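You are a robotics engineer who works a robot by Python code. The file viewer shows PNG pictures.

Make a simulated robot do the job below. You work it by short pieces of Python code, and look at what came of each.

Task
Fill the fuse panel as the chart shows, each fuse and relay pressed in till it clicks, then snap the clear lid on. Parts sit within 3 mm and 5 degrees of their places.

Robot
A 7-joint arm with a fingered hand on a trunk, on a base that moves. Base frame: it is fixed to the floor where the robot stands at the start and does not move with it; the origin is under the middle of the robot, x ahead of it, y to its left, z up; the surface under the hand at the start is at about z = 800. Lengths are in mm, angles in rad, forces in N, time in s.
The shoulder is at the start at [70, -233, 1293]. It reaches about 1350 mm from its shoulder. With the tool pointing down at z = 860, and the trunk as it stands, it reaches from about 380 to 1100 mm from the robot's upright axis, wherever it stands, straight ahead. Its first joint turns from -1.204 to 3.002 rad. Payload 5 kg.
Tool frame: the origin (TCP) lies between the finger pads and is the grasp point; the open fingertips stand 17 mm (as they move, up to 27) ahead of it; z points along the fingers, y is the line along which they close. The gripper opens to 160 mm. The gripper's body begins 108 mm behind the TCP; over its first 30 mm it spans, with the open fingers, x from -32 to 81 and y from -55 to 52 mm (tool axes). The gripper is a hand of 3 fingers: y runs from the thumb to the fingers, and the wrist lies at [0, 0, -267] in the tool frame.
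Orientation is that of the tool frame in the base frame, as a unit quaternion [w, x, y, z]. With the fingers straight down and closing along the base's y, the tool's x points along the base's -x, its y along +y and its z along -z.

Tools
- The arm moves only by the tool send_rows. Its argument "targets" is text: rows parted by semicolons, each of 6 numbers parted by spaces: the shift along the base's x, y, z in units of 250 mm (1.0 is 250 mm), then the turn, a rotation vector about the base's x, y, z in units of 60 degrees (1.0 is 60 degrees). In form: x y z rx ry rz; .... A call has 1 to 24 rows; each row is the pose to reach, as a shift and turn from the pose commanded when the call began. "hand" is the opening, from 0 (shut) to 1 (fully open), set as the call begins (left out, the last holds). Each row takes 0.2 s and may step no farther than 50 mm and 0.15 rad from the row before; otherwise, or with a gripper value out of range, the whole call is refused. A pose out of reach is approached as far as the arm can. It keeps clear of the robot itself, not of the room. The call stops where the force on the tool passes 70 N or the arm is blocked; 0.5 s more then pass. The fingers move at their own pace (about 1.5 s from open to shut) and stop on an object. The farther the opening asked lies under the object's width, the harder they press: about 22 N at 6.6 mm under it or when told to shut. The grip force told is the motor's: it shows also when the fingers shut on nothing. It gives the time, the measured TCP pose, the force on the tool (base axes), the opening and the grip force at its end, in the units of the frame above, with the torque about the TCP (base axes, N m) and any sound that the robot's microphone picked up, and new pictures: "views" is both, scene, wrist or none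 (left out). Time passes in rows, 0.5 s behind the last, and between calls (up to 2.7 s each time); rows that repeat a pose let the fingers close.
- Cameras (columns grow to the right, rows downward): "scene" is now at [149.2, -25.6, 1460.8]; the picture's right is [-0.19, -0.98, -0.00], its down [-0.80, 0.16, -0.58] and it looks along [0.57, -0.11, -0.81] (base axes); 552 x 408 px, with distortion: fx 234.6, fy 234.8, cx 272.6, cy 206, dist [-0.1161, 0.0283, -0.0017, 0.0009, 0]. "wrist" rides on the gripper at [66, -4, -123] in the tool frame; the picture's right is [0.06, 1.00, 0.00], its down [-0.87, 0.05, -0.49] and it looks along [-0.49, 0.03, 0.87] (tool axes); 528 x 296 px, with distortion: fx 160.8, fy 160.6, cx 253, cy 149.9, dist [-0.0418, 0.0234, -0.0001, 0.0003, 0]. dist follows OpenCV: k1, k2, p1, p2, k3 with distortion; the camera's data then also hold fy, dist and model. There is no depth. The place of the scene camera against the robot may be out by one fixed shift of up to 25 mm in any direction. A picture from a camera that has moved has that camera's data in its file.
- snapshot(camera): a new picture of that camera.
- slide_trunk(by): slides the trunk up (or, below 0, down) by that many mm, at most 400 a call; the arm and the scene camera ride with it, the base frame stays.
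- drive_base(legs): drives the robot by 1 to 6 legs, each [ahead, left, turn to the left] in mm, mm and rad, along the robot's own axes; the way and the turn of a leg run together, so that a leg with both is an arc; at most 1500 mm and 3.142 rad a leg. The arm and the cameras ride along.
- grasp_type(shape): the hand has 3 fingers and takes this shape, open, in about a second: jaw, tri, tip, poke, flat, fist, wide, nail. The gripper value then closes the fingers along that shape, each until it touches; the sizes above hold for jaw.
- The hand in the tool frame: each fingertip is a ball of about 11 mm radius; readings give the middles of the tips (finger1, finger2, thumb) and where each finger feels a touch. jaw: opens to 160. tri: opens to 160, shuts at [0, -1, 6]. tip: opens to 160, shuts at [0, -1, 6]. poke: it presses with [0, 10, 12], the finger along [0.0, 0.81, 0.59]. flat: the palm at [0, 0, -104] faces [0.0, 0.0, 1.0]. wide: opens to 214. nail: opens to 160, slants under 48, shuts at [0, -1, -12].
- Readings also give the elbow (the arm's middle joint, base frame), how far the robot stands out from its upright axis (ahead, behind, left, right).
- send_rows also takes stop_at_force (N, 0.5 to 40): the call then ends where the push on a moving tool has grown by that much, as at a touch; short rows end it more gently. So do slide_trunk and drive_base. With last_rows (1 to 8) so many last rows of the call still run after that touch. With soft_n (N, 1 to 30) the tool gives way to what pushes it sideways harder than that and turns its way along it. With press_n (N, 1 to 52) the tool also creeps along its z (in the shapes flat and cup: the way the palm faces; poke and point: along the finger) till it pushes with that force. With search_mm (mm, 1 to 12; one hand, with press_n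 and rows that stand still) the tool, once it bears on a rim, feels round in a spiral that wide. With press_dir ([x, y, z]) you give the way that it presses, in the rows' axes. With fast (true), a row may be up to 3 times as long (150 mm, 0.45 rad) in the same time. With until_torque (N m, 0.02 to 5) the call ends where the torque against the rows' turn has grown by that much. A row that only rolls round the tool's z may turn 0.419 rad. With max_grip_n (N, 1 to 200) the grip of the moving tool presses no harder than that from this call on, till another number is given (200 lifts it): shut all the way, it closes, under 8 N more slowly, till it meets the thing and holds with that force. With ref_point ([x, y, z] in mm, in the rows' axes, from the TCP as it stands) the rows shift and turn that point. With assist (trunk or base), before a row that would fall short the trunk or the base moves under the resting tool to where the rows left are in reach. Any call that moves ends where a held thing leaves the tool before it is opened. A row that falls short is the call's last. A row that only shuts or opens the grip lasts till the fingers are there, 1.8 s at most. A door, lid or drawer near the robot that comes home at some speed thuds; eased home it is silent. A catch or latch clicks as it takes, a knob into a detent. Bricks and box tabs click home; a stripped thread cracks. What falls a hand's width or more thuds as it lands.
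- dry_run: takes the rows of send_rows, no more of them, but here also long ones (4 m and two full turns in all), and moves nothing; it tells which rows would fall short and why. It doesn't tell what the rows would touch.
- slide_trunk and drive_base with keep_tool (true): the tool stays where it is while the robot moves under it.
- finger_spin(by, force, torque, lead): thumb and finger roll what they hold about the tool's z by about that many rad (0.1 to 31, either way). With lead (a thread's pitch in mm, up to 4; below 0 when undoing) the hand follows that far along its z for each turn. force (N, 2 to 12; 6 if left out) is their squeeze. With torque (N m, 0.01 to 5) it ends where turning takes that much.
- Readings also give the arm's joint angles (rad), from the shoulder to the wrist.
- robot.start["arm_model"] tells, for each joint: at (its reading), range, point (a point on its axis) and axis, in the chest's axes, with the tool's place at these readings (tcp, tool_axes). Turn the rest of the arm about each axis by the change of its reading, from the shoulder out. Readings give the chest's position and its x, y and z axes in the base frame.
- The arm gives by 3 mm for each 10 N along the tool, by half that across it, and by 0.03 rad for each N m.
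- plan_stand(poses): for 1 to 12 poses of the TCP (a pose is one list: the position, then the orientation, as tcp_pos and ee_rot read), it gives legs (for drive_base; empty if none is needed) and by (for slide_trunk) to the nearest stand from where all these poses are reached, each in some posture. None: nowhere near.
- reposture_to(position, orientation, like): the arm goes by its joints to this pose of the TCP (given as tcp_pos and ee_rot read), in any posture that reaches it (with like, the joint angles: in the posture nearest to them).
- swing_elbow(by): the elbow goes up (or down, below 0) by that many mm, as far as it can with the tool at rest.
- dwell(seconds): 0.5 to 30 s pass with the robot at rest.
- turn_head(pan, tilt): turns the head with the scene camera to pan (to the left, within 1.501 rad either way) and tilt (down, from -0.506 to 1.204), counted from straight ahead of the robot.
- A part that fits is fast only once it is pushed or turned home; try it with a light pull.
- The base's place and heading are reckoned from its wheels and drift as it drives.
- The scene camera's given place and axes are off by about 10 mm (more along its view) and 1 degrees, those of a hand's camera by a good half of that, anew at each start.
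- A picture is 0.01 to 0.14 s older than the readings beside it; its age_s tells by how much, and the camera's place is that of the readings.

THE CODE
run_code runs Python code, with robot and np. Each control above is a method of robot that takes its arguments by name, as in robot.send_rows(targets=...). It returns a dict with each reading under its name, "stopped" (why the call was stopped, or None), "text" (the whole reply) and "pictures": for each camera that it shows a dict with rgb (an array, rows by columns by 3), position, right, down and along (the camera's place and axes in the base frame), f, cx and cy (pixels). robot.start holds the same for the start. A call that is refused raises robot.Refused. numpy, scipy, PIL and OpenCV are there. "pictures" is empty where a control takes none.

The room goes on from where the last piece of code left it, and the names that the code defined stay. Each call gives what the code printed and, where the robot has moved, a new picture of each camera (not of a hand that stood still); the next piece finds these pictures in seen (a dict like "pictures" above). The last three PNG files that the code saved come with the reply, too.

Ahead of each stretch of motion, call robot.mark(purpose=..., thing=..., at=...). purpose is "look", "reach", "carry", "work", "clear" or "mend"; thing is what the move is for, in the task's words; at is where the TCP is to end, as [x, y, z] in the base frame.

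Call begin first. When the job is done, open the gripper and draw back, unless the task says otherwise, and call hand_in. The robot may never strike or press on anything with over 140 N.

Request:
begin()

```text
The code runs in /workdir/runs/start0.
t: 0.0
tcp_pos: [561.5, -353.0, 1079.5]
ee_rot: [0.0, 0.0, 1.0, -0.001]
force: [-0.3, -0.3, -0.1]
ft_torque: [-0.03, -0.01, 0.01]
gripper_width: 160.0
finger_force: 0.0
shape: jaw
fingertips: [[14.6, 89.0, 7.3], [-15.7, 89.7, 6.5], [0.2, -92.4, 5.0]]
joint angles: [-0.545, 2.262, 0.595, 2.299, -1.121, 0.372, 1.199]
elbow: [288.7, -653.5, 1597.7]
trunk travel left (down, up): [-683.0, 257.0]
robot x, y, heading: [-2.6, -0.7, 0.001]
stands out: [621.0, 280.0, 280.0, 757.0]
chest position: [4.3, -5.9, 1292.2]
chest axes: [[1.0, 0.0, -0.0031], [0.0, 1.0, 0.0048], [0.0031, -0.0048, 1.0]]
head pan, tilt: [-0.195, 0.946]
at 0 s; pictures: scene, wrist
```

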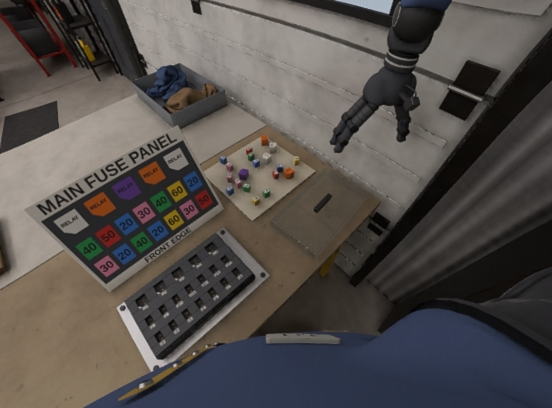

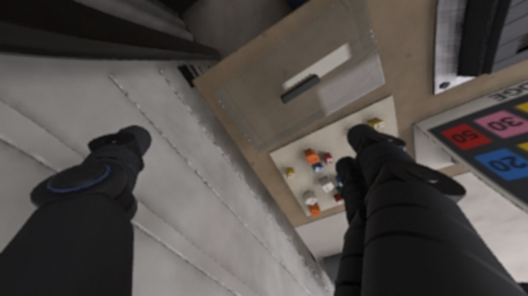

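```python
import cv2, json
from PIL import Image
print(robot.start.keys())
for k,v in robot.start.items():
    if k!='pictures': print(k, v)
for k,p in robot.start['pictures'].items():
    print(k,{a:b for a,b in p.items() if a!='rgb'})
def up(rgb,box,s,name):
    x0,y0,x1,y1=box
    im=Image.fromarray(rgb).crop(box).resize((int((x1-x0)*s),int((y1-y0)*s)),Image.LANCZOS)
    im.save(name)
S0=robot.start['pictures']['scene'];W0=robot.start['pictures']['wrist']
up(S0['rgb'],(10,110,400,390),3.5,'a.png')
up(S0['rgb'],(195,120,325,230),9,'b.png')
up(W0['rgb'],(180,0,528,260),3.5,'c.png')
```

```text
dict_keys(['stopped', 'text', 't', 'tcp_pos', 'ee_rot', 'force', 'ft_torque', 'gripper_width', 'finger_force', 'shape', 'fingertips', 'joint angles', 'elbow', 'trunk travel left (down, up)', 'robot x, y, heading', 'stands out', 'chest position', 'chest axes', 'head pan, tilt', 'pictures', 'arm_model'])
stopped None
text t: 0.0
tcp_pos: [561.5, -353.0, 1079.5]
ee_rot: [0.0, 0.0, 1.0, -0.001]
force: [-0.3, -0.3, -0.1]
ft_torque: [-0.03, -0.01, 0.01]
gripper_width: 160.0
finger_force: 0.0
shape: jaw
fingertips: [[14.6, 89.0, 7.3], [-15.7, 89.7, 6.5], [0.2, -92.4, 5.0]]
joint angles: [-0.545, 2.262, 0.595, 2.299, -1.121, 0.372, 1.199]
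elbow: [288.7, -653.5, 1597.7]
trunk travel left (down, up): [-683.0, 257.0]
robot x, y, heading: [-2.6, -0.7, 0.001]
stands out: [621.0, 280.0, 280.0, 757.0]
chest position: [4.3, -5.9, 1292.2]
chest axes: [[1.0, 0.0, -0.0031], [0.0, 1.0, 0.0048], [0.0031, -0.0048, 1.0]]
head pan, tilt: [-0.195, 0.946]
t 0.0
tcp_pos [561.5, -353.0, 1079.5]
ee_rot [0.0, 0.0, 1.0, -0.001]
force [-0.3, -0.3, -0.1]
ft_torque [-0.03, -0.01, 0.01]
gripper_width 160.0
finger_force 0.0
shape jaw
fingertips [[14.6, 89.0, 7.3], [-15.7, 89.7, 6.5], [0.2, -92.4, 5.0]]
joint angles [-0.545, 2.262, 0.595, 2.299, -1.121, 0.372, 1.199]
elbow [288.7, -653.5, 1597.7]
trunk travel left (down, up) [-683.0, 257.0]
robot x, y, heading [-2.6, -0.7, 0.001]
stands out [621.0, 280.0, 280.0, 757.0]
chest position [4.3, -5.9, 1292.2]
chest axes [[1.0, 0.0, -0.0031], [0.0, 1.0, 0.0048], [0.0031, -0.0048, 1.0]]
head pan, tilt [-0.195, 0.946]
arm_model {'at': [-0.54524, 2.26247, 0.59516, 2.29842, -1.12015, 0.37228, 1.19922], 'range': [[-1.15192, 2.96706], [-0.40143, 2.56563], [-2.56563, 2.56563], [0.03491, 2.51327], [-1.46608, 1.46608], [-2.00713, 2.00713], [-3.00197, 3.00197]], 'point': [[66.0, -139.1, 1.4], [66.0, -227.1, 1.8], [121.4, -356.4, 94.5], [285.9, -644.7, 308.5], [521.0, -327.6, 148.6], [553.4, -340.8, 61.2], [553.7, -341.3, 6.2]], 'axis': [[0.0, -1.0, 0.0048], [-0.8567, 0.0025, 0.5159], [0.329, -0.7676, 0.55], [-0.1512, 0.5321, 0.833], [0.8657, -0.3356, 0.3715], [0.3637, 0.9315, -0.0061], [0.0055, -0.0087, -0.9999]], 'slides': [False, False, False, False, False, False, False], 'tcp': [554.8, -343.2, -205.6], 'tool_axes': [[-1.0, 0.0007, -0.0055], [0.0007, 1.0, -0.0087], [0.0055, -0.0087, -0.9999]]}
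scene {'position': array([ 149.2,  -25.6, 1460.8]), 'right': array([-0.1936, -0.9811, -0.0041]), 'down': array([-0.7973,  0.1597, -0.5821]), 'along': array([ 0.5717, -0.1094, -0.8131]), 'f': 234.6, 'cx': 272.6, 'cy': 206.0, 'fy': 234.8, 'dist': array([-0.1161,  0.0283, -0.0017,  0.0009,  0.    ]), 'model': 'radial', 'age_s': 0.026}
wrist {'position': array([ 495.2, -357.6, 1203.1]), 'right': array([-0.0619,  0.9981,  0.0011]), 'down': array([0.8691, 0.0534, 0.4916]), 'along': array([ 0.4907,  0.0315, -0.8707]), 'f': 160.8, 'cx': 253.0, 'cy': 149.9, 'fy': 160.6, 'dist': array([-0.0418,  0.0234, -0.0001,  0.0003,  0.    ]), 'model': 'radial', 'age_s': 0.044}
at 0 s; pictures: a.png, b.png, c.png
```

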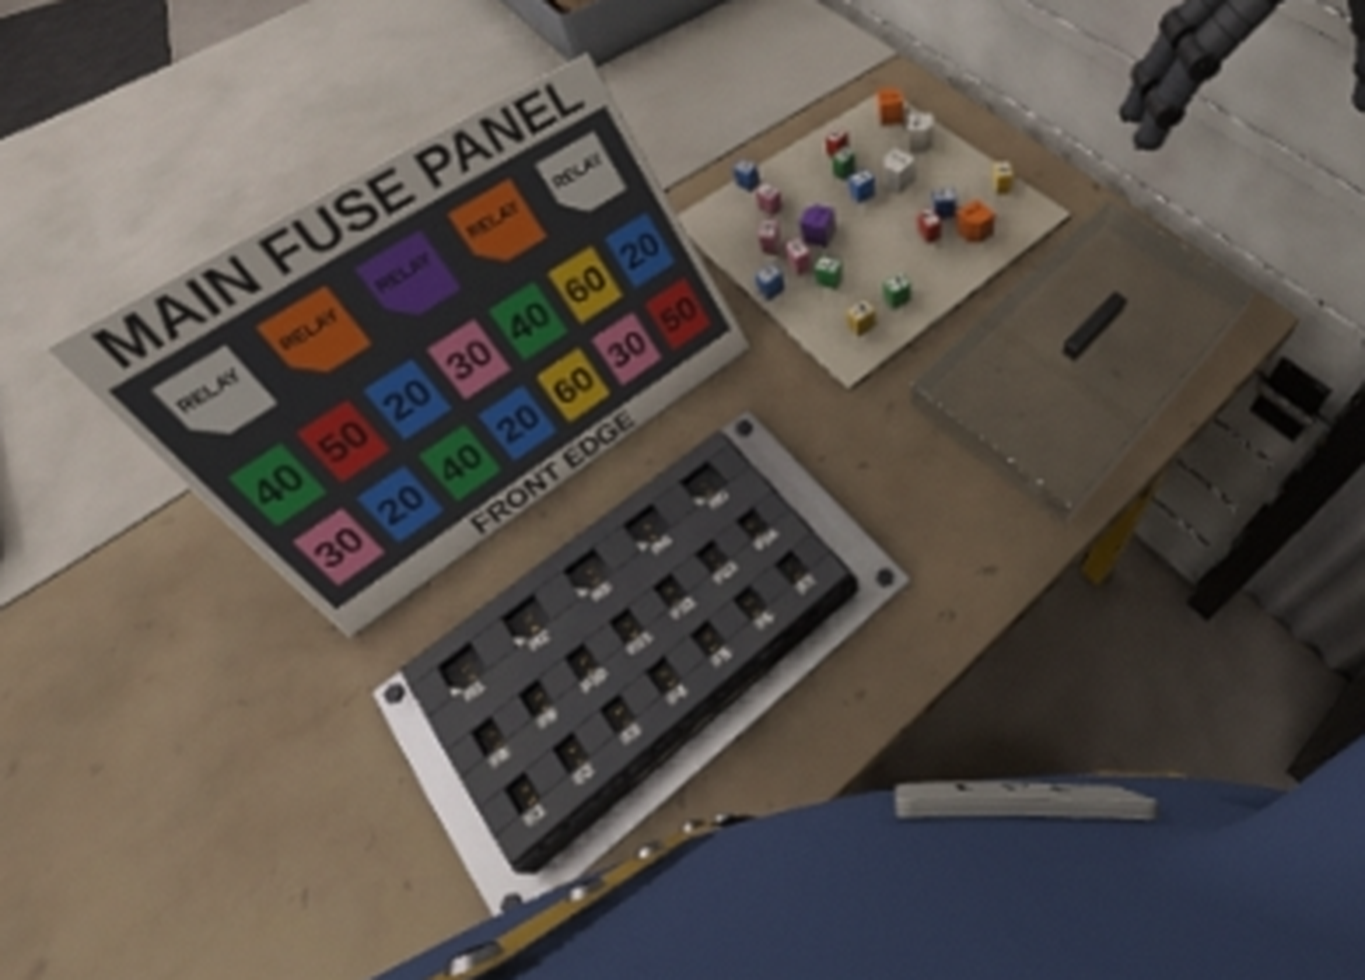

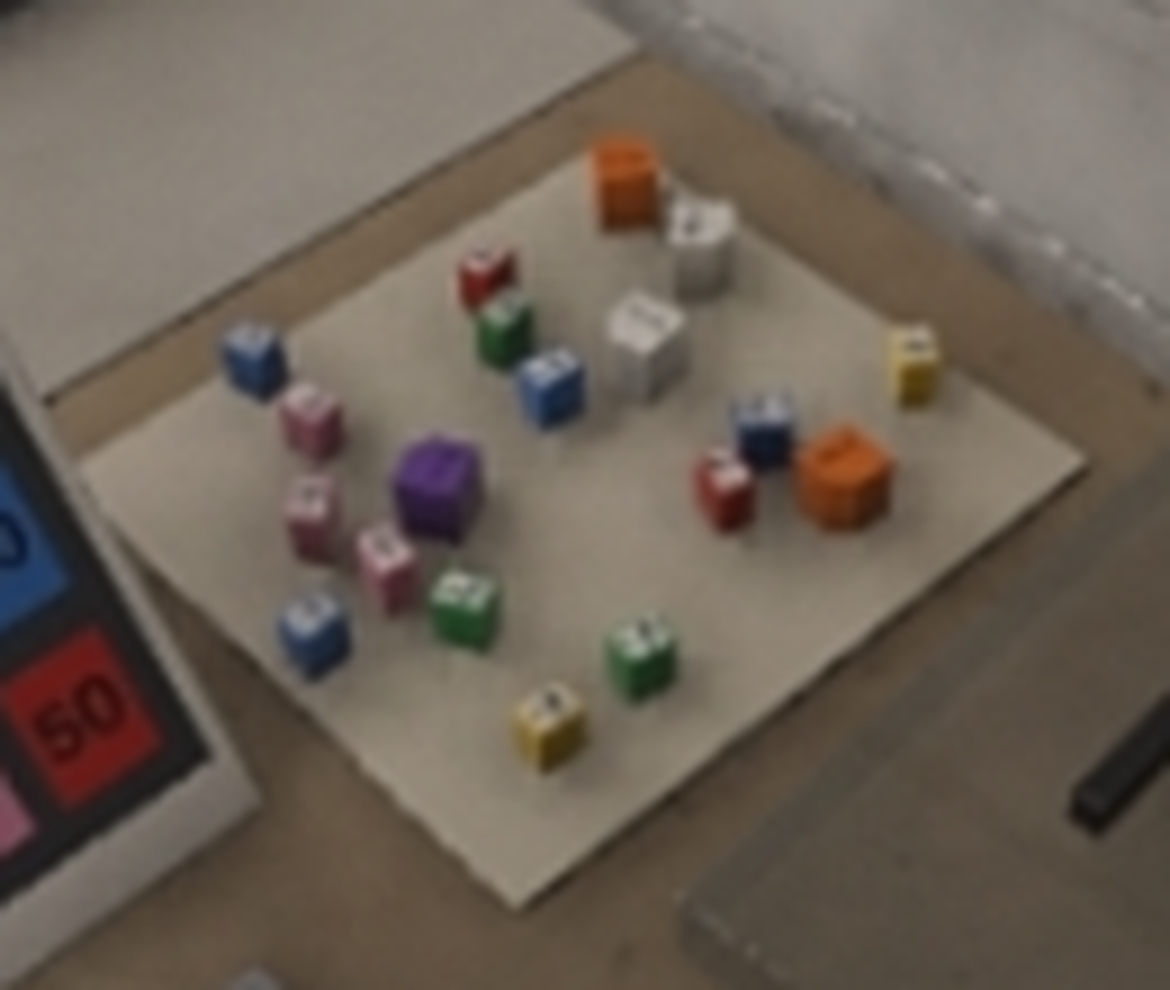

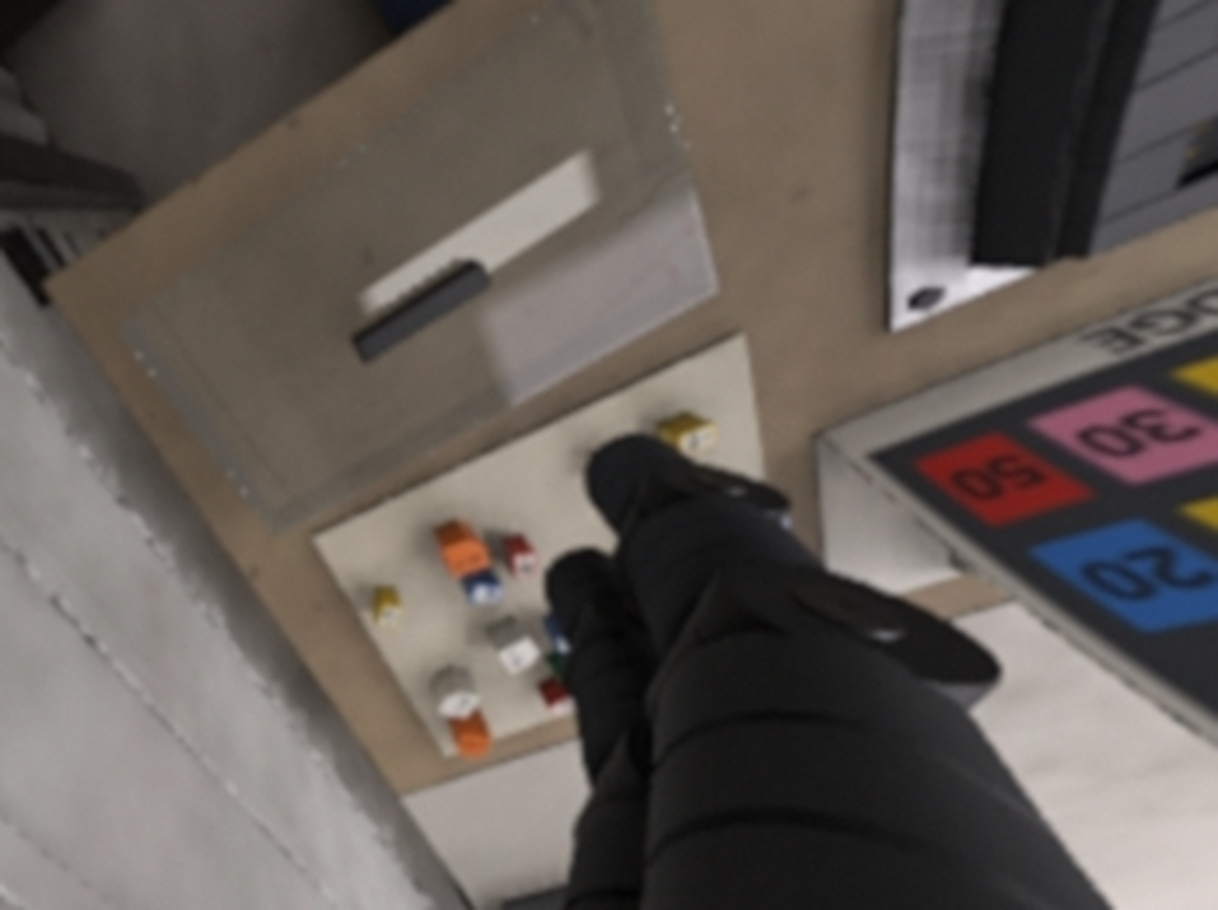

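```python
from scipy.spatial.transform import Rotation as Rot
import time
np.set_printoptions(precision=2,suppress=True,linewidth=160)
def K(p): return np.array([[p['f'],0,p['cx']],[0,p['fy'],p['cy']],[0,0,1.]])
def Rc(p):
    M=np.array([p['right'],p['down'],p['along']],float).T
    U,_,Vt=np.linalg.svd(M); return U@Vt
def rays(p,uv):
    uv=np.array(uv,float).reshape(-1,1,2)
    n=cv2.undistortPointsIter(uv,K(p),np.array(p['dist']),None,None,(cv2.TERM_CRITERIA_COUNT|cv2.TERM_CRITERIA_EPS,50,1e-9)).reshape(-1,2)
    d=np.c_[n,np.ones(len(n))]@Rc(p).T
    return d/np.linalg.norm(d,axis=1)[:,None]
def onz(p,uv,z):
    d=rays(p,uv); o=np.array(p['position'],float)
    return o+d*((z-o[2])/d[:,2])[:,None]
def proj(p,X):
    X=np.array(X,float).reshape(-1,3)
    c=(X-np.array(p['position']))@Rc(p)
    x=c[:,0]/c[:,2];y=c[:,1]/c[:,2];k1,k2,p1,p2,k3=p['dist']
    r2=x*x+y*y;f=1+k1*r2+k2*r2*r2+k3*r2**3
    xd=x*f+2*p1*x*y+p2*(r2+2*x*x);yd=y*f+p1*(r2+2*y*y)+2*p2*x*y
    return np.c_[p['f']*xd+p['cx'],p['fy']*yd+p['cy']]
def avg(cam,n=6):
    ims=[];
    for i in range(n):
        r=robot.snapshot(camera=cam); p=r['pictures'][cam]; ims.append(p['rgb'].astype(np.float32))
    q=dict(p); q['f32']=np.mean(ims,0); q['rgb']=np.clip(q['f32']+.5,0,255).astype(np.uint8); q['sd']=np.std(ims,0).mean()
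    return q
t0=time.time()
S0=avg('scene',8);W0=avg('wrist',8)
print(time.time()-t0,S0['sd'],W0['sd'],S0['position'],W0['position'])
r=robot.snapshot(camera='scene');print(r['text'])
def ortho(p,x0,x1,y0,y1,z,s,name=None,gain=1.0,grid=50):
    # picture: up=+x, left=+y
    xs=np.arange(x1,x0,-1/s);ys=np.arange(y1,y0,-1/s)
    X,Y=np.meshgrid(xs,ys,indexing='ij')
    uv=proj(p,np.c_[X.ravel(),Y.ravel(),np.full(X.size,z)]).reshape(X.shape+(2,)).astype(np.float32)
    im=cv2.remap(p.get('f32',p['rgb'].astype(np.float32)),uv[...,0],uv[...,1],cv2.INTER_CUBIC)
    im=np.clip(im*gain,0,255).astype(np.uint8).copy()
    if grid:
        for x in range(int(np.ceil(x0/grid))*grid,int(x1)+1,grid):
            v=int((x1-x)*s);cv2.line(im,(0,v),(12,v),(0,255,255),1);cv2.putText(im,str(x),(14,v+4),0,.4,(0,255,255),1)
        for y in range(int(np.ceil(y0/grid))*grid,int(y1)+1,grid):
            u=int((y1-y)*s);cv2.line(im,(u,0),(u,12),(0,255,255),1);cv2.putText(im,str(y),(u-12,24),0,.4,(0,255,255),1)
    if name: Image.fromarray(im).save(name)
    return im
ortho(S0,150,1000,-600,450,800,1.2,'a.png',1.3)
ortho(W0,150,1000,-600,450,800,1.2,'b.png',1.3)
up(S0['rgb'],(105,215,280,380),7,'c.png')
```

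```text
11.08130168914795 0.6902736 1.943189 [ 149.2  -25.6 1460.8] [ 495.2 -357.6 1203.1]
taken
at 0 s; pictures: a.png, b.png, c.png
```

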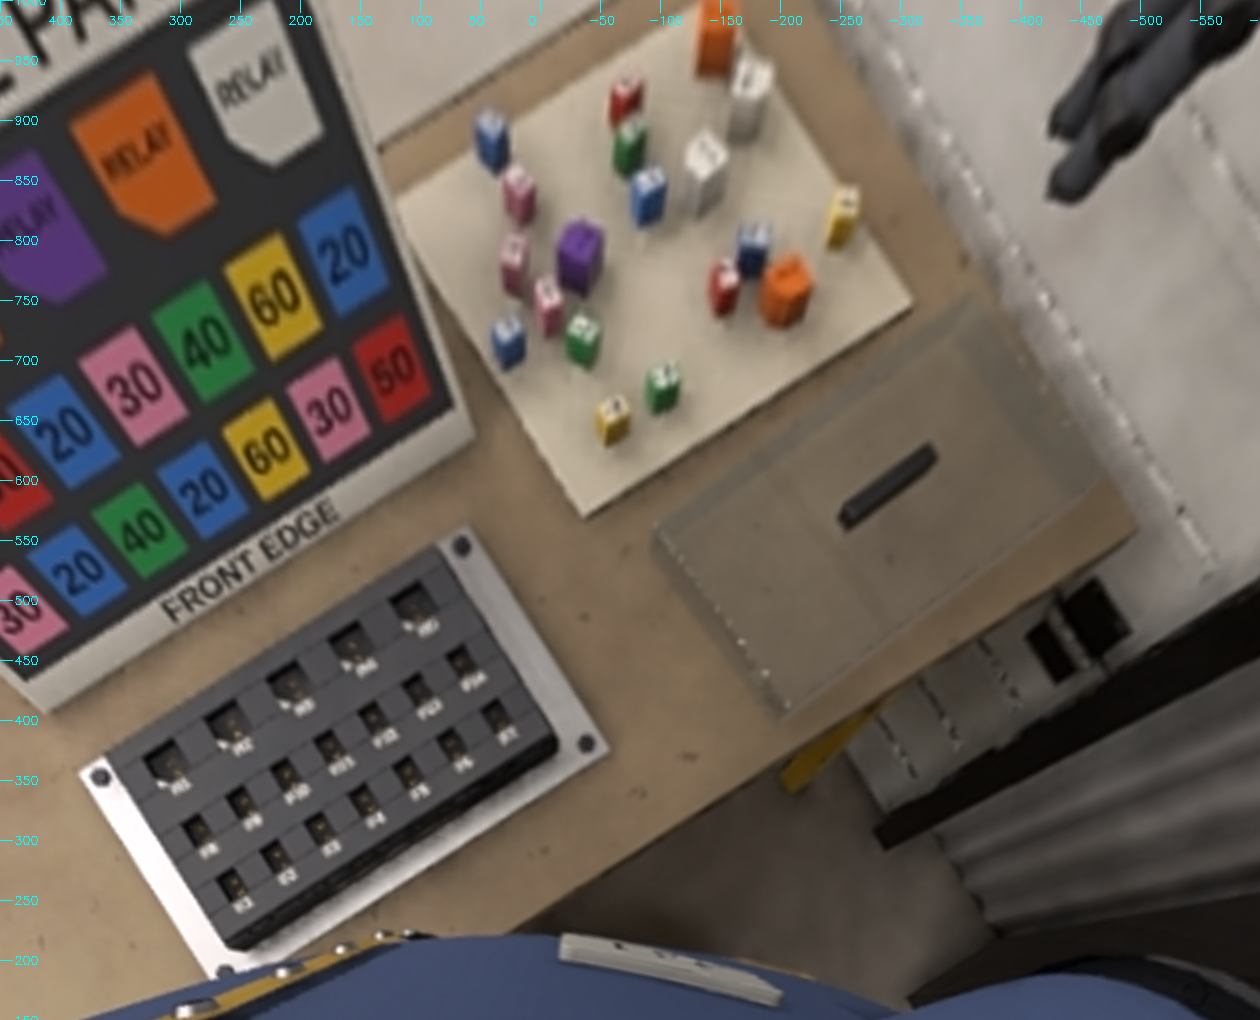

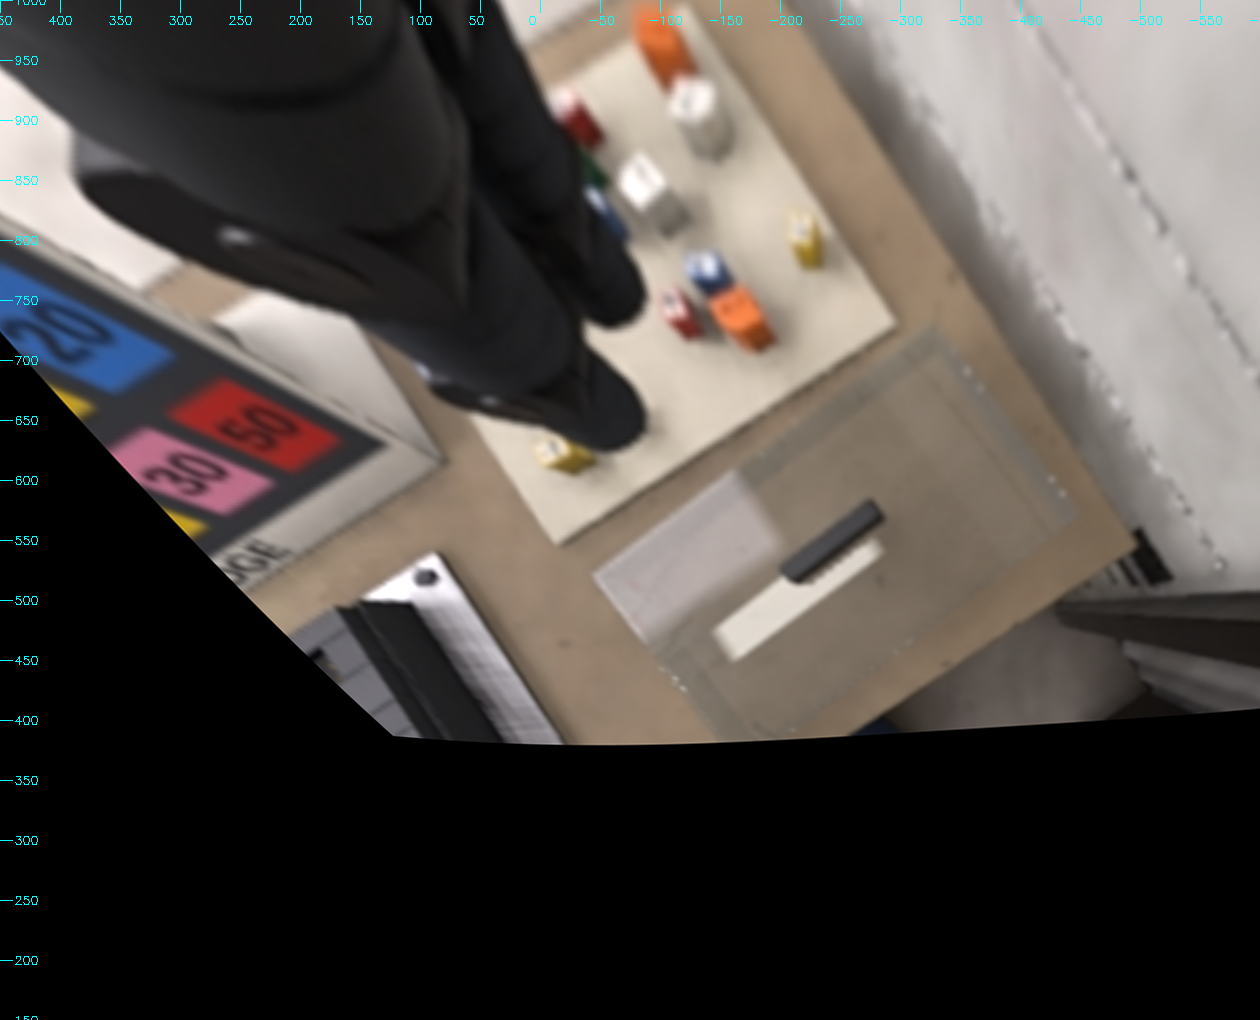

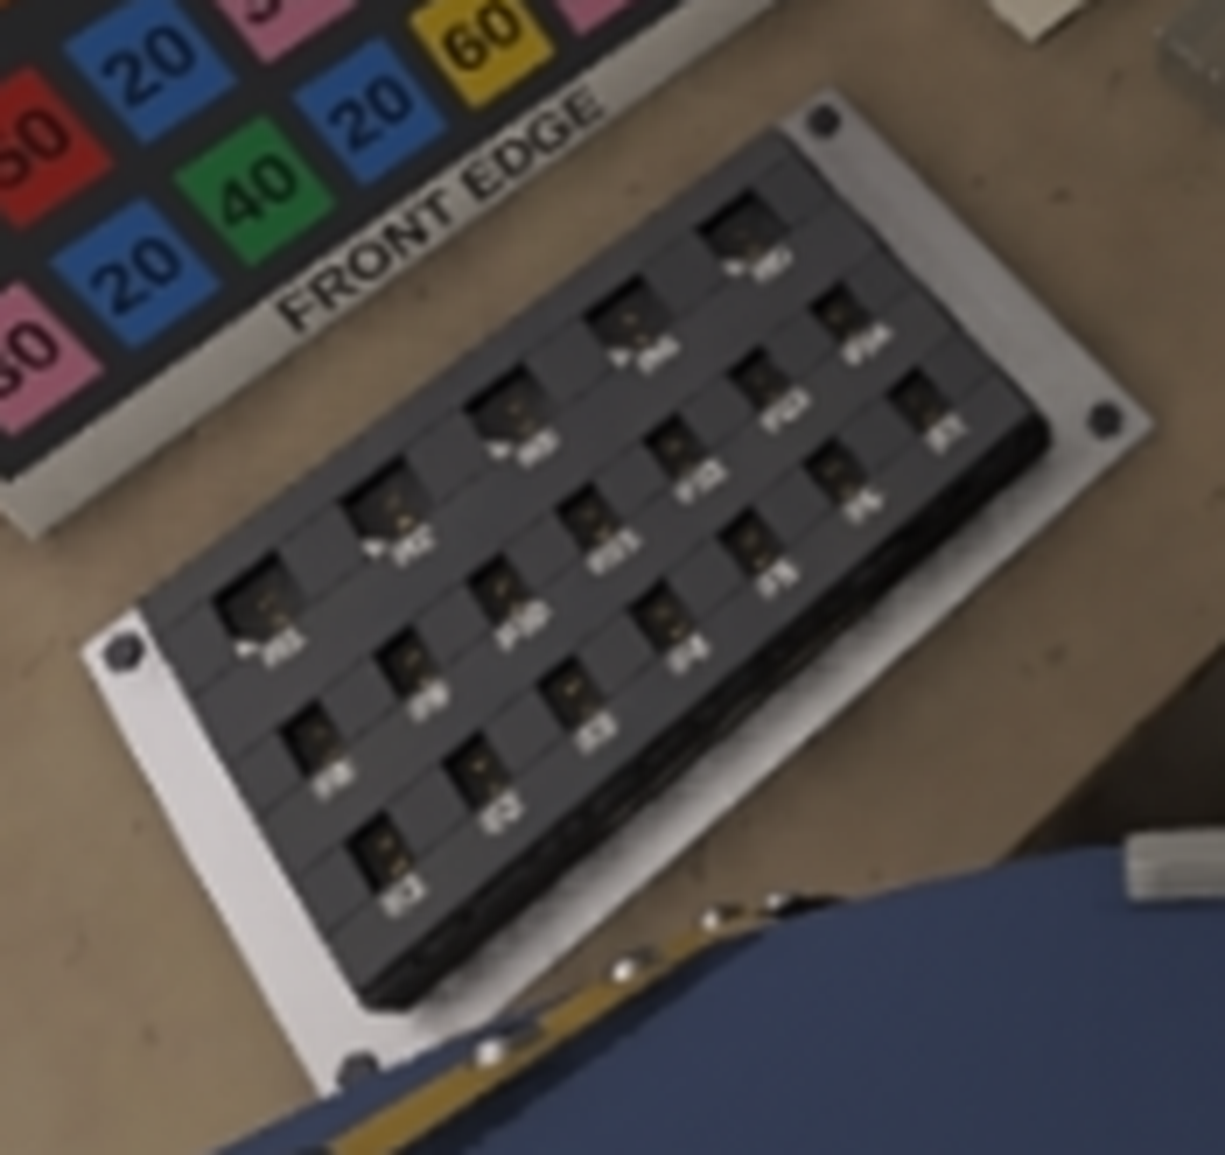

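```python
def Rdown(psi):
    return Rot.from_euler('z',psi)*Rot.from_quat([0,1,0,0])
def q_of(R):
    x,y,z,w=R.as_quat(); return [w,x,y,z]
def R_of(q): return Rot.from_quat([q[1],q[2],q[3],q[0]])
TH=np.radians(32.7)
# socket centres in the scene picture
c=lambda u,v:(105+u/7-.5,215+v/7-.5)
for nm,uv in dict(F1=c(383,852),F7=c(920,402),F8=c(315,740),F14=c(843,318),R1=c(260,600),R5=c(745,232)).items():
    print(nm,onz(S0,uv,840))
pts=dict(F1=(250,245,870),F7=(385,35,870),R1=(350,295,870),R5=(470,100,870),m1=(640,-55,830),m2=(950,-140,830),m3=(800,-245,830),m4=(860,40,830),lid=(570,-270,870))
for psi in (TH,TH-np.pi/2,TH+np.pi/2):
    r=robot.plan_stand(poses=[list(p)+q_of(Rdown(psi)) for p in pts.values()])
    print(psi,r['text'])
p0=np.array(robot.start['tcp_pos'])
for psi in (TH,TH-np.pi/2,TH+np.pi/2):
  for nm in ('F1','F7','R1','m2'):
    d=(np.array(pts[nm])-p0)/250
    r=robot.dry_run(targets="%f %f %f 0 0 %f"%(*d,psi/(np.pi/3)))
    print(round(psi,2),nm,r['text'])
up(S0['rgb'],(250,0,552,330),3.5,'a.png')
```

```text
F1 [[255.74 238.81 840.  ]]
F7 [[387.43  32.52 840.  ]]
F8 [[297.7  265.65 840.  ]]
F14 [[428.29  59.32 840.  ]]
R1 [[352.41 290.72 840.  ]]
R5 [[474.2   96.74 840.  ]]
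0.5707226654021458 legs: []
by: 0.0
-1.0000736613927508 legs: [[75.0, -75.0, 0.0], [0.0, 0.0, 0.262]]
by: 100.0
2.1415189921970423 legs: []
by: 0.0
0.57 F1 would fall short: row 1 (row 1: joint 2, 4 at its end (1 is at the shoulder); short by 519.0 mm and 0.419 rad; another posture of the arm reaches the last pose; with assist the robot looks for a place from which the rows are in reach)
fingertips at the last pose, as now bent (base frame): [[188.0, 313.0, 864.0], [213.0, 330.0, 864.0], [299.0, 168.0, 866.0]]
0.57 F7 would fall short: row 1 (row 1: joint 2, 4 at its end (1 is at the shoulder); short by 202.0 mm and 0.244 rad; another posture of the arm reaches the last pose; with assist the robot looks for a place from which the rows are in reach)
fingertips at the last pose, as now bent (base frame): [[323.0, 103.0, 864.0], [348.0, 120.0, 864.0], [434.0, -42.0, 866.0]]
0.57 R1 would fall short: row 1 (row 1: joint 1, 2 at its end (1 is at the shoulder); short by 439.0 mm and 0.367 rad; another posture of the arm reaches the last pose; with assist the robot looks for a place from which the rows are in reach)
fingertips at the last pose, as now bent (base frame): [[288.0, 363.0, 864.0], [313.0, 380.0, 864.0], [399.0, 218.0, 866.0]]
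0.57 m2 would fall short: row 1 (row 1: joint 1, 2 at its end (1 is at the shoulder); short by 207.0 mm and 0.227 rad; another posture of the arm reaches the last pose; with assist the robot looks for a place from which the rows are in reach)
fingertips at the last pose, as now bent (base frame): [[888.0, -72.0, 824.0], [913.0, -55.0, 824.0], [999.0, -217.0, 826.0]]
-1.0 F1 would fall short: row 1 (row 1: joint 2, 4 at its end (1 is at the shoulder); short by 517.0 mm and 0.733 rad; another posture of the arm reaches the last pose; with assist the robot looks for a place from which the rows are in reach)
fingertips at the last pose, as now bent (base frame): [[317.0, 307.0, 864.0], [333.0, 282.0, 864.0], [171.0, 196.0, 866.0]]
-1.0 F7 would fall short: row 1 (row 1: joint 2, 4 at its end (1 is at the shoulder); short by 202.0 mm and 0.419 rad; the last pose is in reach with the trunk moved by -50.0 mm; with assist the robot looks for a place from which the rows are in reach)
fingertips at the last pose, as now bent (base frame): [[452.0, 97.0, 864.0], [468.0, 72.0, 864.0], [306.0, -14.0, 866.0]]
-1.0 R1 would fall short: row 1 (row 1: joint 1, 2 at its end (1 is at the shoulder); short by 439.0 mm and 0.611 rad; another posture of the arm reaches the last pose; with assist the robot looks for a place from which the rows are in reach)
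fingertips at the last pose, as now bent (base frame): [[417.0, 357.0, 864.0], [433.0, 332.0, 864.0], [271.0, 246.0, 866.0]]
-1.0 m2 would fall short: row 1 (row 1: joint 1, 2 at its end (1 is at the shoulder); short by 207.0 mm and 0.401 rad; another posture of the arm reaches the last pose; with assist the robot looks for a place from which the rows are in reach)
fingertips at the last pose, as now bent (base frame): [[1017.0, -78.0, 824.0], [1033.0, -103.0, 824.0], [871.0, -189.0, 826.0]]
2.14 F1 would fall short: row 1 (row 1: joint 2, 4 at its end (1 is at the shoulder); short by 519.0 mm and 1.571 rad; another posture of the arm reaches the last pose; with assist the robot looks for a place from which the rows are in reach)
fingertips at the last pose, as now bent (base frame): [[181.0, 184.0, 864.0], [165.0, 210.0, 864.0], [326.0, 295.0, 866.0]]
2.14 F7 would fall short: row 1 (row 1: joint 1, 2, 4 at its end (1 is at the shoulder); short by 192.0 mm and 0.855 rad; another posture of the arm reaches the last pose; with assist the robot looks for a place from which the rows are in reach)
fingertips at the last pose, as now bent (base frame): [[316.0, -26.0, 864.0], [300.0, 0.0, 864.0], [461.0, 85.0, 866.0]]
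2.14 R1 would fall short: row 1 (row 1: joint 1, 2 at its end (1 is at the shoulder); short by 438.0 mm and 1.326 rad; another posture of the arm reaches the last pose; with assist the robot looks for a place from which the rows are in reach)
fingertips at the last pose, as now bent (base frame): [[281.0, 234.0, 864.0], [265.0, 260.0, 864.0], [426.0, 345.0, 866.0]]
2.14 m2 would fall short: row 1 (row 1: joint 1, 2 at its end (1 is at the shoulder); short by 204.0 mm and 0.855 rad; another posture of the arm reaches the last pose; with assist the robot looks for a place from which the rows are in reach)
fingertips at the last pose, as now bent (base frame): [[881.0, -201.0, 824.0], [865.0, -175.0, 824.0], [1026.0, -90.0, 826.0]]
at 0 s; pictures: scene, wrist, a.png
```

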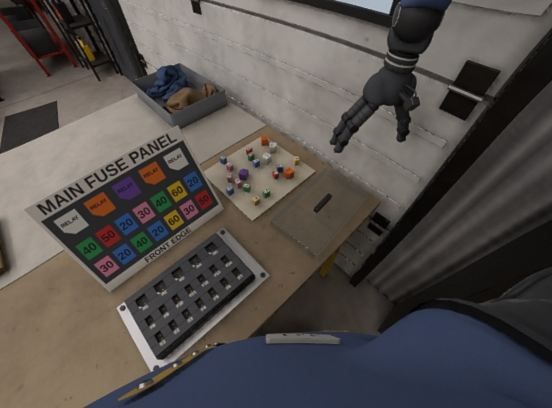

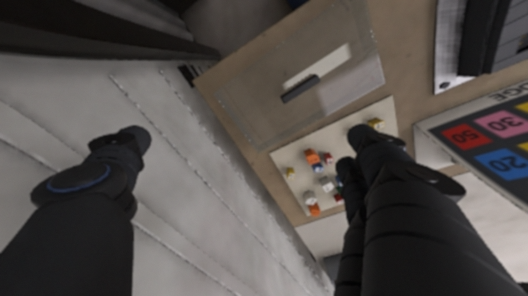

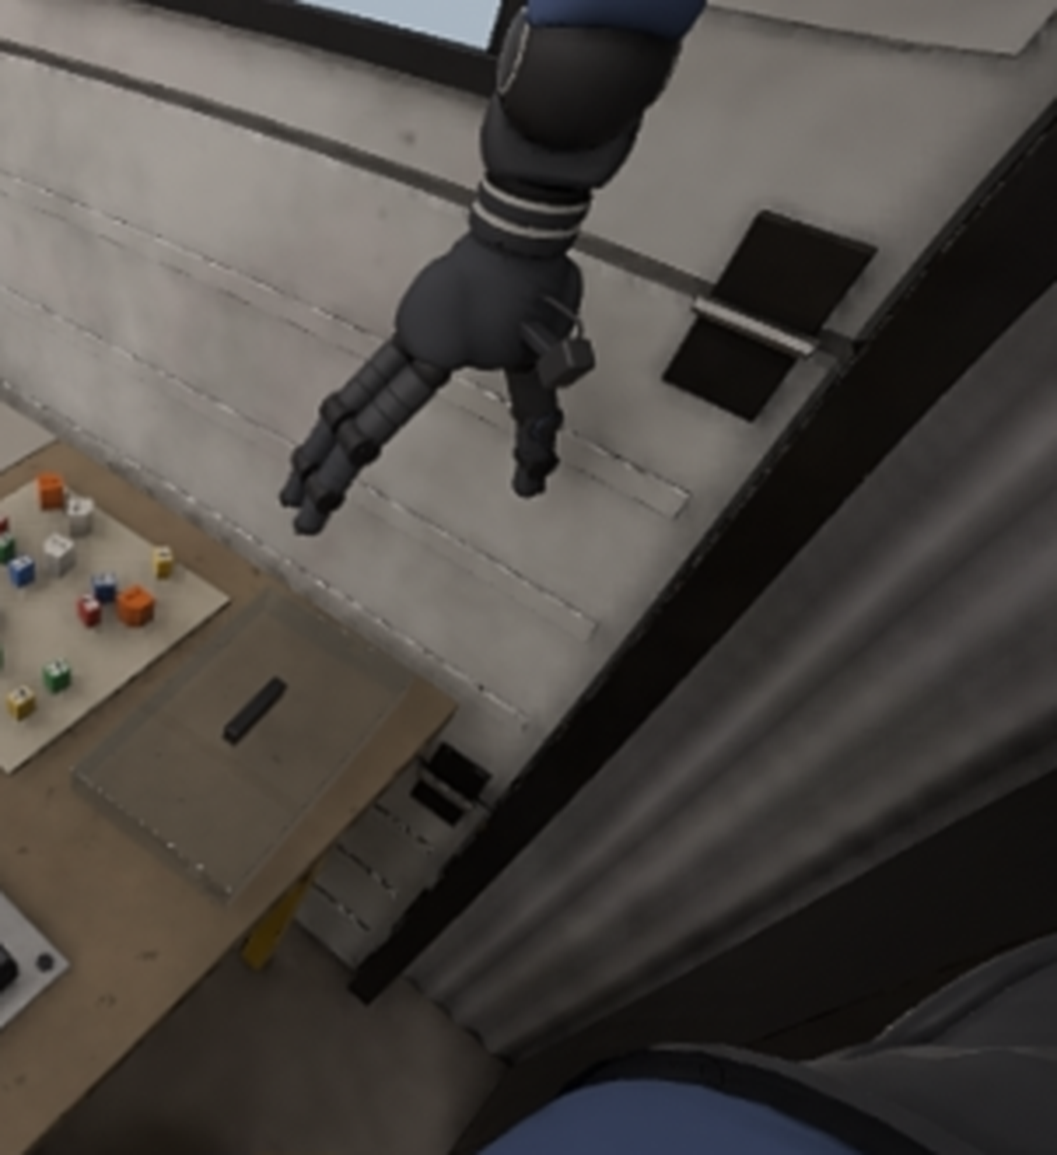

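```python
AM=robot.start['arm_model']
Q0=np.array(AM['at']);PT=np.array(AM['point']);AX=np.array(AM['axis']);AX/=np.linalg.norm(AX,axis=1)[:,None];RG=np.array(AM['range'])
TA=np.array(AM['tool_axes']).T
U_,_,V_=np.linalg.svd(TA);TA=U_@V_
def rv(a,t):
    x,y,z=a;Km=np.array([[0,-z,y],[z,0,-x],[-y,x,0]]);return np.eye(3)+np.sin(t)*Km+(1-np.cos(t))*Km@Km
def fk(q):
    R=np.eye(3);t=np.zeros(3);P=[];A=[]
    for i in range(7):
        P.append(R@PT[i]+t);A.append(R@AX[i])
        Ri=rv(AX[i],q[i]-Q0[i]); t=t+R@(PT[i]-Ri@PT[i]); R=R@Ri
    return R@np.array(AM['tcp'])+t,R@TA,np.array(P),np.array(A)
def ik(p,Rt,q,it=60,center=0.0):
    q=np.array(q,float)
    for k in range(it):
        x,R,P,A=fk(q)
        e=np.r_[(p-x)/500,Rot.from_matrix(Rt@R.T).as_rotvec()]
        J=np.vstack([np.cross(A,x-P).T/500,A.T])
        Ji=J.T@np.linalg.inv(J@J.T+1e-4*np.eye(6))
        dq=Ji@e
        if center and k<it-10:
            u=(q-RG.mean(1))/(RG[:,1]-RG[:,0])*2
            g=-u**5/(RG[:,1]-RG[:,0])*2
            dq+=center*(np.eye(7)-Ji@J)@g
        m=np.abs(dq).max()
        if m>.3:dq*=.3/m
        q=np.clip(q+dq,RG[:,0],RG[:,1])
        if not center and np.abs(e).max()<1e-4:break
    x,R,P,A=fk(q)
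    return q,np.linalg.norm(p-x),np.linalg.norm(Rot.from_matrix(Rt@R.T).as_rotvec()),P
def margin(q): return np.minimum(q-RG[:,0],RG[:,1]-q)
uax=np.array([np.sin(TH),-np.cos(TH),0]);vax=np.array([np.cos(TH),np.sin(TH),0])
def evalstand(bx,by,h,dz,psi=TH,verbose=False):
    Rb=Rot.from_euler('z',h).as_matrix();c0=np.array([bx,by,1292+dz])+Rb@np.array([7,-5,0])
    out=[]
    for nm,p in pts.items():
        pc=Rb.T@(np.array(p)-c0);Rt=Rb.T@Rdown(psi).as_matrix()
        q,e,er,P=ik(pc,Rt,Q0,60,1.0)
        el=Rb@P[3]+c0
        out.append((nm,e,margin(q)[:6].min(),el@uax))
        if verbose: print(nm,q,round(e,1),round(er,3),'elbow',el,'u',round(el@uax))
    return out
evalstand(0,0,0,0,verbose=True)
for s in [(-100,-65,TH,0),(-100,-65,TH,100),(-100,-65,TH,200),(0,-100,TH,100),(-50,-150,TH,100)]:
    print(s);evalstand(*s,verbose=True)
for nm in ('F1','F7','m2'):
    d=(np.array(pts[nm])-p0)/250;n=20
    r=robot.dry_run(targets=";".join("%f %f %f 0 0 %f"%(*(d*k/n),TH/(np.pi/3)*k/n) for k in range(1,n+1)))
    print(nm,r['text'])
```

```text
F1 [-1.15  2.57  1.31  2.51 -1.13 -0.23  2.3 ] 427.8 1.037 elbow [ 524.73 -506.53 1487.27] u 710
F7 [-1.15  2.57  1.14  2.51 -1.1  -0.17  1.71] 192.0 0.474 elbow [ 526.09 -508.35 1481.41] u 712
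R1 [-1.15  2.57  1.29  2.42 -1.09 -0.15  2.06] 412.4 0.891 elbow [ 524.92 -506.7  1486.6 ] u 710
R5 [-1.15  2.57  1.16  2.33 -1.08 -0.07  1.55] 227.9 0.479 elbow [ 525.98 -508.13 1482.  ] u 712
m1 [-1.15  2.57  0.92  2.05 -0.96  0.02  1.01] 132.3 0.229 elbow [ 526.88 -511.89 1474.12] u 715
m2 [-1.15  2.57  0.81  1.35 -0.91  0.38  0.51] 247.7 0.329 elbow [ 526.84 -514.21 1470.55] u 717
m3 [-1.15  2.57  0.71  1.7  -0.87  0.23  0.56] 56.2 0.083 elbow [ 526.56 -516.45 1467.66] u 719
m4 [-1.15  2.57  0.96  1.57 -0.97  0.24  0.8 ] 309.1 0.43 elbow [ 526.83 -511.22 1475.28] u 715
lid [-1.02  2.43  0.63  2.26 -0.89 -0.01  0.78] 0.0 0.0 elbow [ 462.53 -582.47 1499.49] u 740
(-100, -65, np.float64(0.5707226654021458), 0)
F1 [-1.15  2.57  1.14  2.36 -1.08 -0.08  2.11] 204.4 0.441 elbow [ 617.33 -208.56 1481.45] u 509
F7 [-1.12  2.56  0.78  2.48 -0.94 -0.15  1.7 ] 0.0 0.0 elbow [ 617.21 -217.99 1482.17] u 517
R1 [-1.15  2.57  1.1   2.15 -1.06  0.01  1.85] 195.7 0.366 elbow [ 617.86 -208.93 1479.95] u 510
R5 [-1.14  2.57  0.81  2.26 -0.95 -0.01  1.54] 0.9 0.003 elbow [ 618.59 -214.67 1478.16] u 515
m1 [-1.    2.33  0.45  2.07 -0.8   0.05  1.05] 0.0 0.0 elbow [ 597.6  -362.99 1482.78] u 628
m2 [-1.15  2.41  0.36  1.3  -0.72  0.52  0.61] 4.6 0.005 elbow [ 623.5  -309.91 1438.19] u 598
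m3 [-0.87  2.16  0.2   1.74 -0.77  0.25  0.6 ] 0.0 0.0 elbow [ 561.01 -465.02 1473.64] u 694
m4 [-1.15  2.55  0.52  1.46 -0.78  0.4   0.86] 28.1 0.031 elbow [ 624.37 -230.21 1460.38] u 531
lid [-0.38  1.99 -0.13  2.29 -0.92 -0.03  0.76] 0.0 0.0 elbow [ 463.37 -590.17 1490.38] u 747
(-100, -65, np.float64(0.5707226654021458), 100)
F1 [-1.15  2.57  0.99  2.33 -0.98 -0.26  2.07] 273.6 0.526 elbow [ 619.11 -210.11 1576.43] u 511
F7 [-1.15  2.57  0.63  2.39 -0.79 -0.31  1.63] 73.2 0.136 elbow [ 622.87 -217.06 1565.37] u 519
R1 [-1.15  2.57  0.96  2.13 -0.94 -0.12  1.83] 260.9 0.445 elbow [ 619.46 -210.52 1575.43] u 512
R5 [-1.15  2.57  0.68  2.19 -0.79 -0.14  1.5 ] 74.9 0.127 elbow [ 622.46 -215.95 1566.63] u 518
m1 [-1.15  2.41  0.4   1.98 -0.64 -0.03  1.05] 12.7 0.016 elbow [ 623.3  -310.69 1538.45] u 598
m2 [-1.15  2.48  0.25  1.26 -0.49  0.51  0.74] 120.2 0.127 elbow [ 625.94 -276.15 1545.76] u 571
m3 [-1.08  2.21  0.21  1.67 -0.6   0.21  0.64] 0.0 0.0 elbow [ 595.68 -422.82 1524.51] u 678
m4 [-1.15  2.57  0.42  1.41 -0.59  0.38  0.94] 125.2 0.144 elbow [ 624.52 -222.98 1560.15] u 525
lid [-0.73  1.95  0.03  2.21 -0.81 -0.16  0.72] 0.0 0.0 elbow [ 507.65 -570.61 1525.72] u 754
(-100, -65, np.float64(0.5707226654021458), 200)
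F1 [-1.15  2.57  0.87  2.29 -0.88 -0.41  2.02] 356.5 0.617 elbow [ 620.47 -211.94 1672.51] u 514
F7 [-1.15  2.57  0.52  2.3  -0.64 -0.43  1.56] 176.0 0.283 elbow [ 623.76 -219.89 1662.61] u 522
R1 [-1.15  2.57  0.85  2.09 -0.82 -0.24  1.79] 340.9 0.533 elbow [ 620.69 -212.3  1671.86] u 514
R5 [-1.15  2.57  0.57  2.11 -0.65 -0.23  1.46] 174.4 0.263 elbow [ 623.36 -218.54 1663.85] u 521
m1 [-1.15  2.57  0.24  1.89 -0.38 -0.06  1.1 ] 121.1 0.142 elbow [ 625.48 -228.57 1656.85] u 530
m2 [-1.15  2.52  0.18  1.22 -0.31  0.48  0.84] 247.0 0.25 elbow [ 626.37 -253.76 1650.64] u 552
m3 [-1.15  2.33  0.13  1.58 -0.35  0.2   0.74] 105.6 0.12 elbow [ 616.98 -360.4  1621.31] u 637
m4 [-1.15  2.57  0.36  1.37 -0.44  0.34  0.99] 240.5 0.268 elbow [ 624.91 -224.92 1658.87] u 527
lid [-1.08  2.06  0.1   2.09 -0.54 -0.22  0.71] 0.0 0.0 elbow [ 566.86 -498.13 1591.25] u 725
(0, -100, np.float64(0.5707226654021458), 100)
F1 [-1.15  2.57  1.08  2.42 -1.03 -0.33  2.36] 353.1 0.72 elbow [ 718.15 -244.16 1579.15] u 593
F7 [-1.15  2.57  0.79  2.5  -0.91 -0.42  1.95] 158.9 0.333 elbow [ 721.34 -248.47 1569.96] u 599
R1 [-1.15  2.57  1.04  2.22 -0.98 -0.19  2.06] 329.3 0.59 elbow [ 718.56 -244.53 1578.  ] u 594
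R5 [-1.15  2.57  0.8   2.3  -0.88 -0.23  1.74] 142.3 0.264 elbow [ 721.22 -248.23 1570.33] u 599
m1 [-1.15  2.51  0.42  2.15 -0.62 -0.16  1.24] 28.1 0.038 elbow [ 725.63 -290.74 1552.76] u 637
m2 [-1.15  2.44  0.32  1.52 -0.56  0.32  0.81] 52.9 0.059 elbow [ 724.71 -332.05 1541.03] u 671
m3 [-1.04  2.19  0.22  1.9  -0.63  0.04  0.75] 0.0 0.0 elbow [ 687.08 -473.24 1532.73] u 769
m4 [-1.15  2.57  0.48  1.63 -0.63  0.23  1.06] 95.5 0.119 elbow [ 724.11 -256.21 1561.5 ] u 607
lid [-0.85  2.01  0.08  2.4  -0.76 -0.33  0.9 ] 0.0 0.0 elbow [ 633.16 -571.44 1527.98] u 823
(-50, -150, np.float64(0.5707226654021458), 100)
F1 [-1.15  2.57  1.07  2.28 -1.   -0.23  2.19] 354.6 0.66 elbow [ 668.22 -294.22 1578.95] u 609
F7 [-1.15  2.57  0.81  2.37 -0.89 -0.29  1.83] 152.3 0.295 elbow [ 671.12 -298.04 1570.63] u 613
R1 [-1.15  2.57  1.04  2.09 -0.96 -0.11  1.93] 344.8 0.574 elbow [ 668.62 -294.59 1577.82] u 609
R5 [-1.15  2.57  0.83  2.16 -0.87 -0.13  1.65] 154.0 0.267 elbow [ 670.99 -297.81 1571.01] u 613
m1 [-1.15  2.57  0.45  2.02 -0.62 -0.05  1.24] 39.6 0.051 elbow [ 674.29 -306.98 1560.89] u 623
m2 [-1.15  2.53  0.32  1.37 -0.53  0.43  0.84] 109.6 0.115 elbow [ 675.8  -327.93 1554.48] u 641
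m3 [-1.12  2.28  0.3   1.78 -0.62  0.12  0.79] 0.0 0.0 elbow [ 659.08 -467.29 1527.95] u 749
m4 [-1.15  2.57  0.53  1.46 -0.66  0.32  1.02] 156.0 0.194 elbow [ 673.69 -304.64 1562.82] u 620
lid [-0.95  2.14  0.2   2.31 -0.72 -0.23  0.97] 0.0 0.0 elbow [ 619.32 -551.87 1547.05] u 799
F1 would fall short: row 6, 7, 8, 9, 10, 11, 12, 13, 14, 15, 16, 17, 18, 19, 20 (row 6: joint 2, 4 at its end (1 is at the shoulder); short by 24.0 mm and 0.017 rad; another posture of the arm reaches the last pose; with assist the robot looks for a place from which the rows are in reach)
fingertips at the last pose, as now bent (base frame): [[188.0, 313.0, 864.0], [213.0, 330.0, 864.0], [299.0, 168.0, 866.0]]
F7 would fall short: row 13, 14, 15, 16, 17, 18, 19, 20 (row 13: joint 1, 2, 4 at its end (1 is at the shoulder); short by 26.0 mm and 0.035 rad; another posture of the arm reaches the last pose; with assist the robot looks for a place from which the rows are in reach)
fingertips at the last pose, as now bent (base frame): [[323.0, 103.0, 864.0], [348.0, 120.0, 864.0], [434.0, -42.0, 866.0]]
m2 would fall short: row 13, 14, 15, 16, 17, 18, 19, 20 (row 13: joint 1, 2 at its end (1 is at the shoulder); short by 27.0 mm and 0.035 rad; another posture of the arm reaches the last pose; with assist the robot looks for a place from which the rows are in reach)
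fingertips at the last pose, as now bent (base frame): [[888.0, -72.0, 824.0], [913.0, -55.0, 824.0], [999.0, -217.0, 826.0]]
at 0 s; pictures: scene, wrist
```

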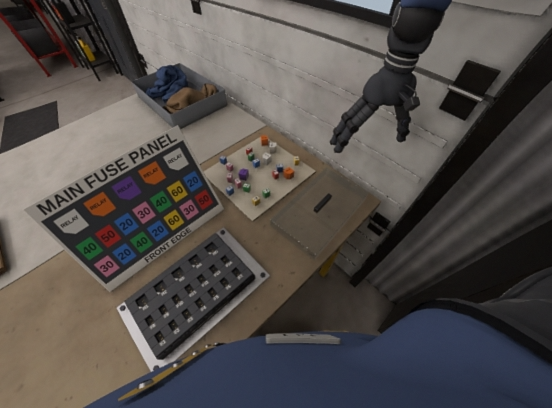

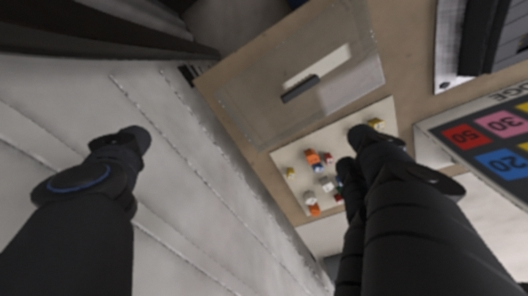

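```python
rng=np.random.default_rng(0)
def allsol(pc,Rt,n=25):
    sols=[]
    for i in range(n):
        q=RG[:,0]+rng.random(7)*(RG[:,1]-RG[:,0])
        q,e,er,P=ik(pc,Rt,q,70,1.0)
        if e<1 and er<.005 and not any(np.abs(q-s[0]).max()<.35 for s in sols): sols.append((q,P))
    return sols
def show(bx,by,h,dz,names,psi=TH):
    Rb=Rot.from_euler('z',h).as_matrix();c0=np.array([bx,by,1292+dz])+Rb@np.array([7,-5,0])
    print('stand',bx,by,h,dz)
    for nm in names:
        pc=Rb.T@(np.array(pts[nm])-c0);Rt=Rb.T@Rdown(psi).as_matrix()
        for q,P in allsol(pc,Rt):
            el=Rb@P[3]+c0
            print(' ',nm,q,'marg',round(margin(q)[:6].min(),2),'elbow',el.round(),'u',round(el@uax))
show(0,0,0,0,['F1','R5','m2','lid'])
show(-100,-65,TH,0,['F1','R5','m2','lid'])
show(-100,-65,TH,-150,['F1','R5','m2','lid'])
```

```text
stand 0 0 0 0
  F1 [ 1.83 -0.4  -1.84  2.23 -1.13 -0.03  2.02] marg 0.0 elbow [ 562.   20. 1413.] u 287
  R5 [ 1.86  0.08 -2.02  2.22 -1.06 -0.01  1.5 ] marg 0.3 elbow [ 617. -241. 1439.] u 536
  m2 [ 1.69  0.3  -2.11  1.16 -1.15  0.3   0.32] marg 0.32 elbow [ 617. -368. 1342.] u 643
  lid [ 1.86  0.88 -2.13  2.25 -1.2  -0.05  0.74] marg 0.26 elbow [ 444. -645. 1388.] u 782
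  lid [-1.02  2.43  0.63  2.26 -0.89 -0.01  0.78] marg 0.13 elbow [ 463. -582. 1499.] u 740
stand -100 -65 0.5707226654021458 0
  F1 [ 1.86  0.12 -2.03  2.27 -1.06 -0.04  2.07] marg 0.25 elbow [ 562.   43. 1438.] u 267
  R5 [-1.14  2.57  0.81  2.26 -0.95 -0.01  1.54] marg 0.0 elbow [ 619. -215. 1478.] u 515
  R5 [ 1.86  0.67 -2.12  2.25 -1.14 -0.04  1.51] marg 0.26 elbow [ 637. -249. 1409.] u 554
  m2 [1.75 0.07 2.17 1.24 1.04 0.36 1.79] marg 0.4 elbow [ 590.   18. 1372.] u 303
  m2 [ 1.69  0.93 -2.07  1.2  -1.22  0.22  0.29] marg 0.25 elbow [ 624. -385. 1323.] u 662
  lid [ 1.98 -0.05  2.16  2.29  0.89 -0.02  1.03] marg 0.22 elbow [ 530.   58. 1499.] u 238
  lid [-0.38  1.99 -0.13  2.29 -0.92 -0.03  0.76] marg 0.22 elbow [ 463. -590. 1490.] u 747
  lid [ 1.21  1.55 -1.37  2.27 -1.45 -0.11  0.71] marg 0.02 elbow [ 429. -667. 1287.] u 794
stand -100 -65 0.5707226654021458 -150
  F1 [ 2.12  0.19 -1.9   2.32 -1.03  0.25  2.12] marg 0.19 elbow [ 528.  -17. 1428.] u 300
  R5 [-0.88  2.52  0.89  2.31 -1.03  0.26  1.57] marg 0.04 elbow [ 568. -268. 1431.] u 532
  R5 [ 2.16  0.68 -2.1   2.31 -1.16  0.24  1.56] marg 0.21 elbow [ 592. -282. 1384.] u 558
  m2 [-0.95  2.4   0.37  1.34 -0.93  0.6   0.52] marg 0.17 elbow [ 592. -336. 1364.] u 602
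  m2 [ 1.99  0.9  -2.27  1.26 -1.3   0.36  0.31] marg 0.16 elbow [ 608. -389. 1276.] u 655
  m2 [1.97 0.07 2.19 1.32 1.03 0.54 1.73] marg 0.37 elbow [ 563.    3. 1344.] u 302
  lid [-0.04  2.14 -0.2   2.34 -1.01  0.25  0.8 ] marg 0.17 elbow [ 384. -597. 1439.] u 710
  lid [ 2.25 -0.13  2.03  2.35  0.87  0.26  0.99] marg 0.17 elbow [ 441.   55. 1483.] u 192
at 0 s; pictures: none, as the robot has not moved
```

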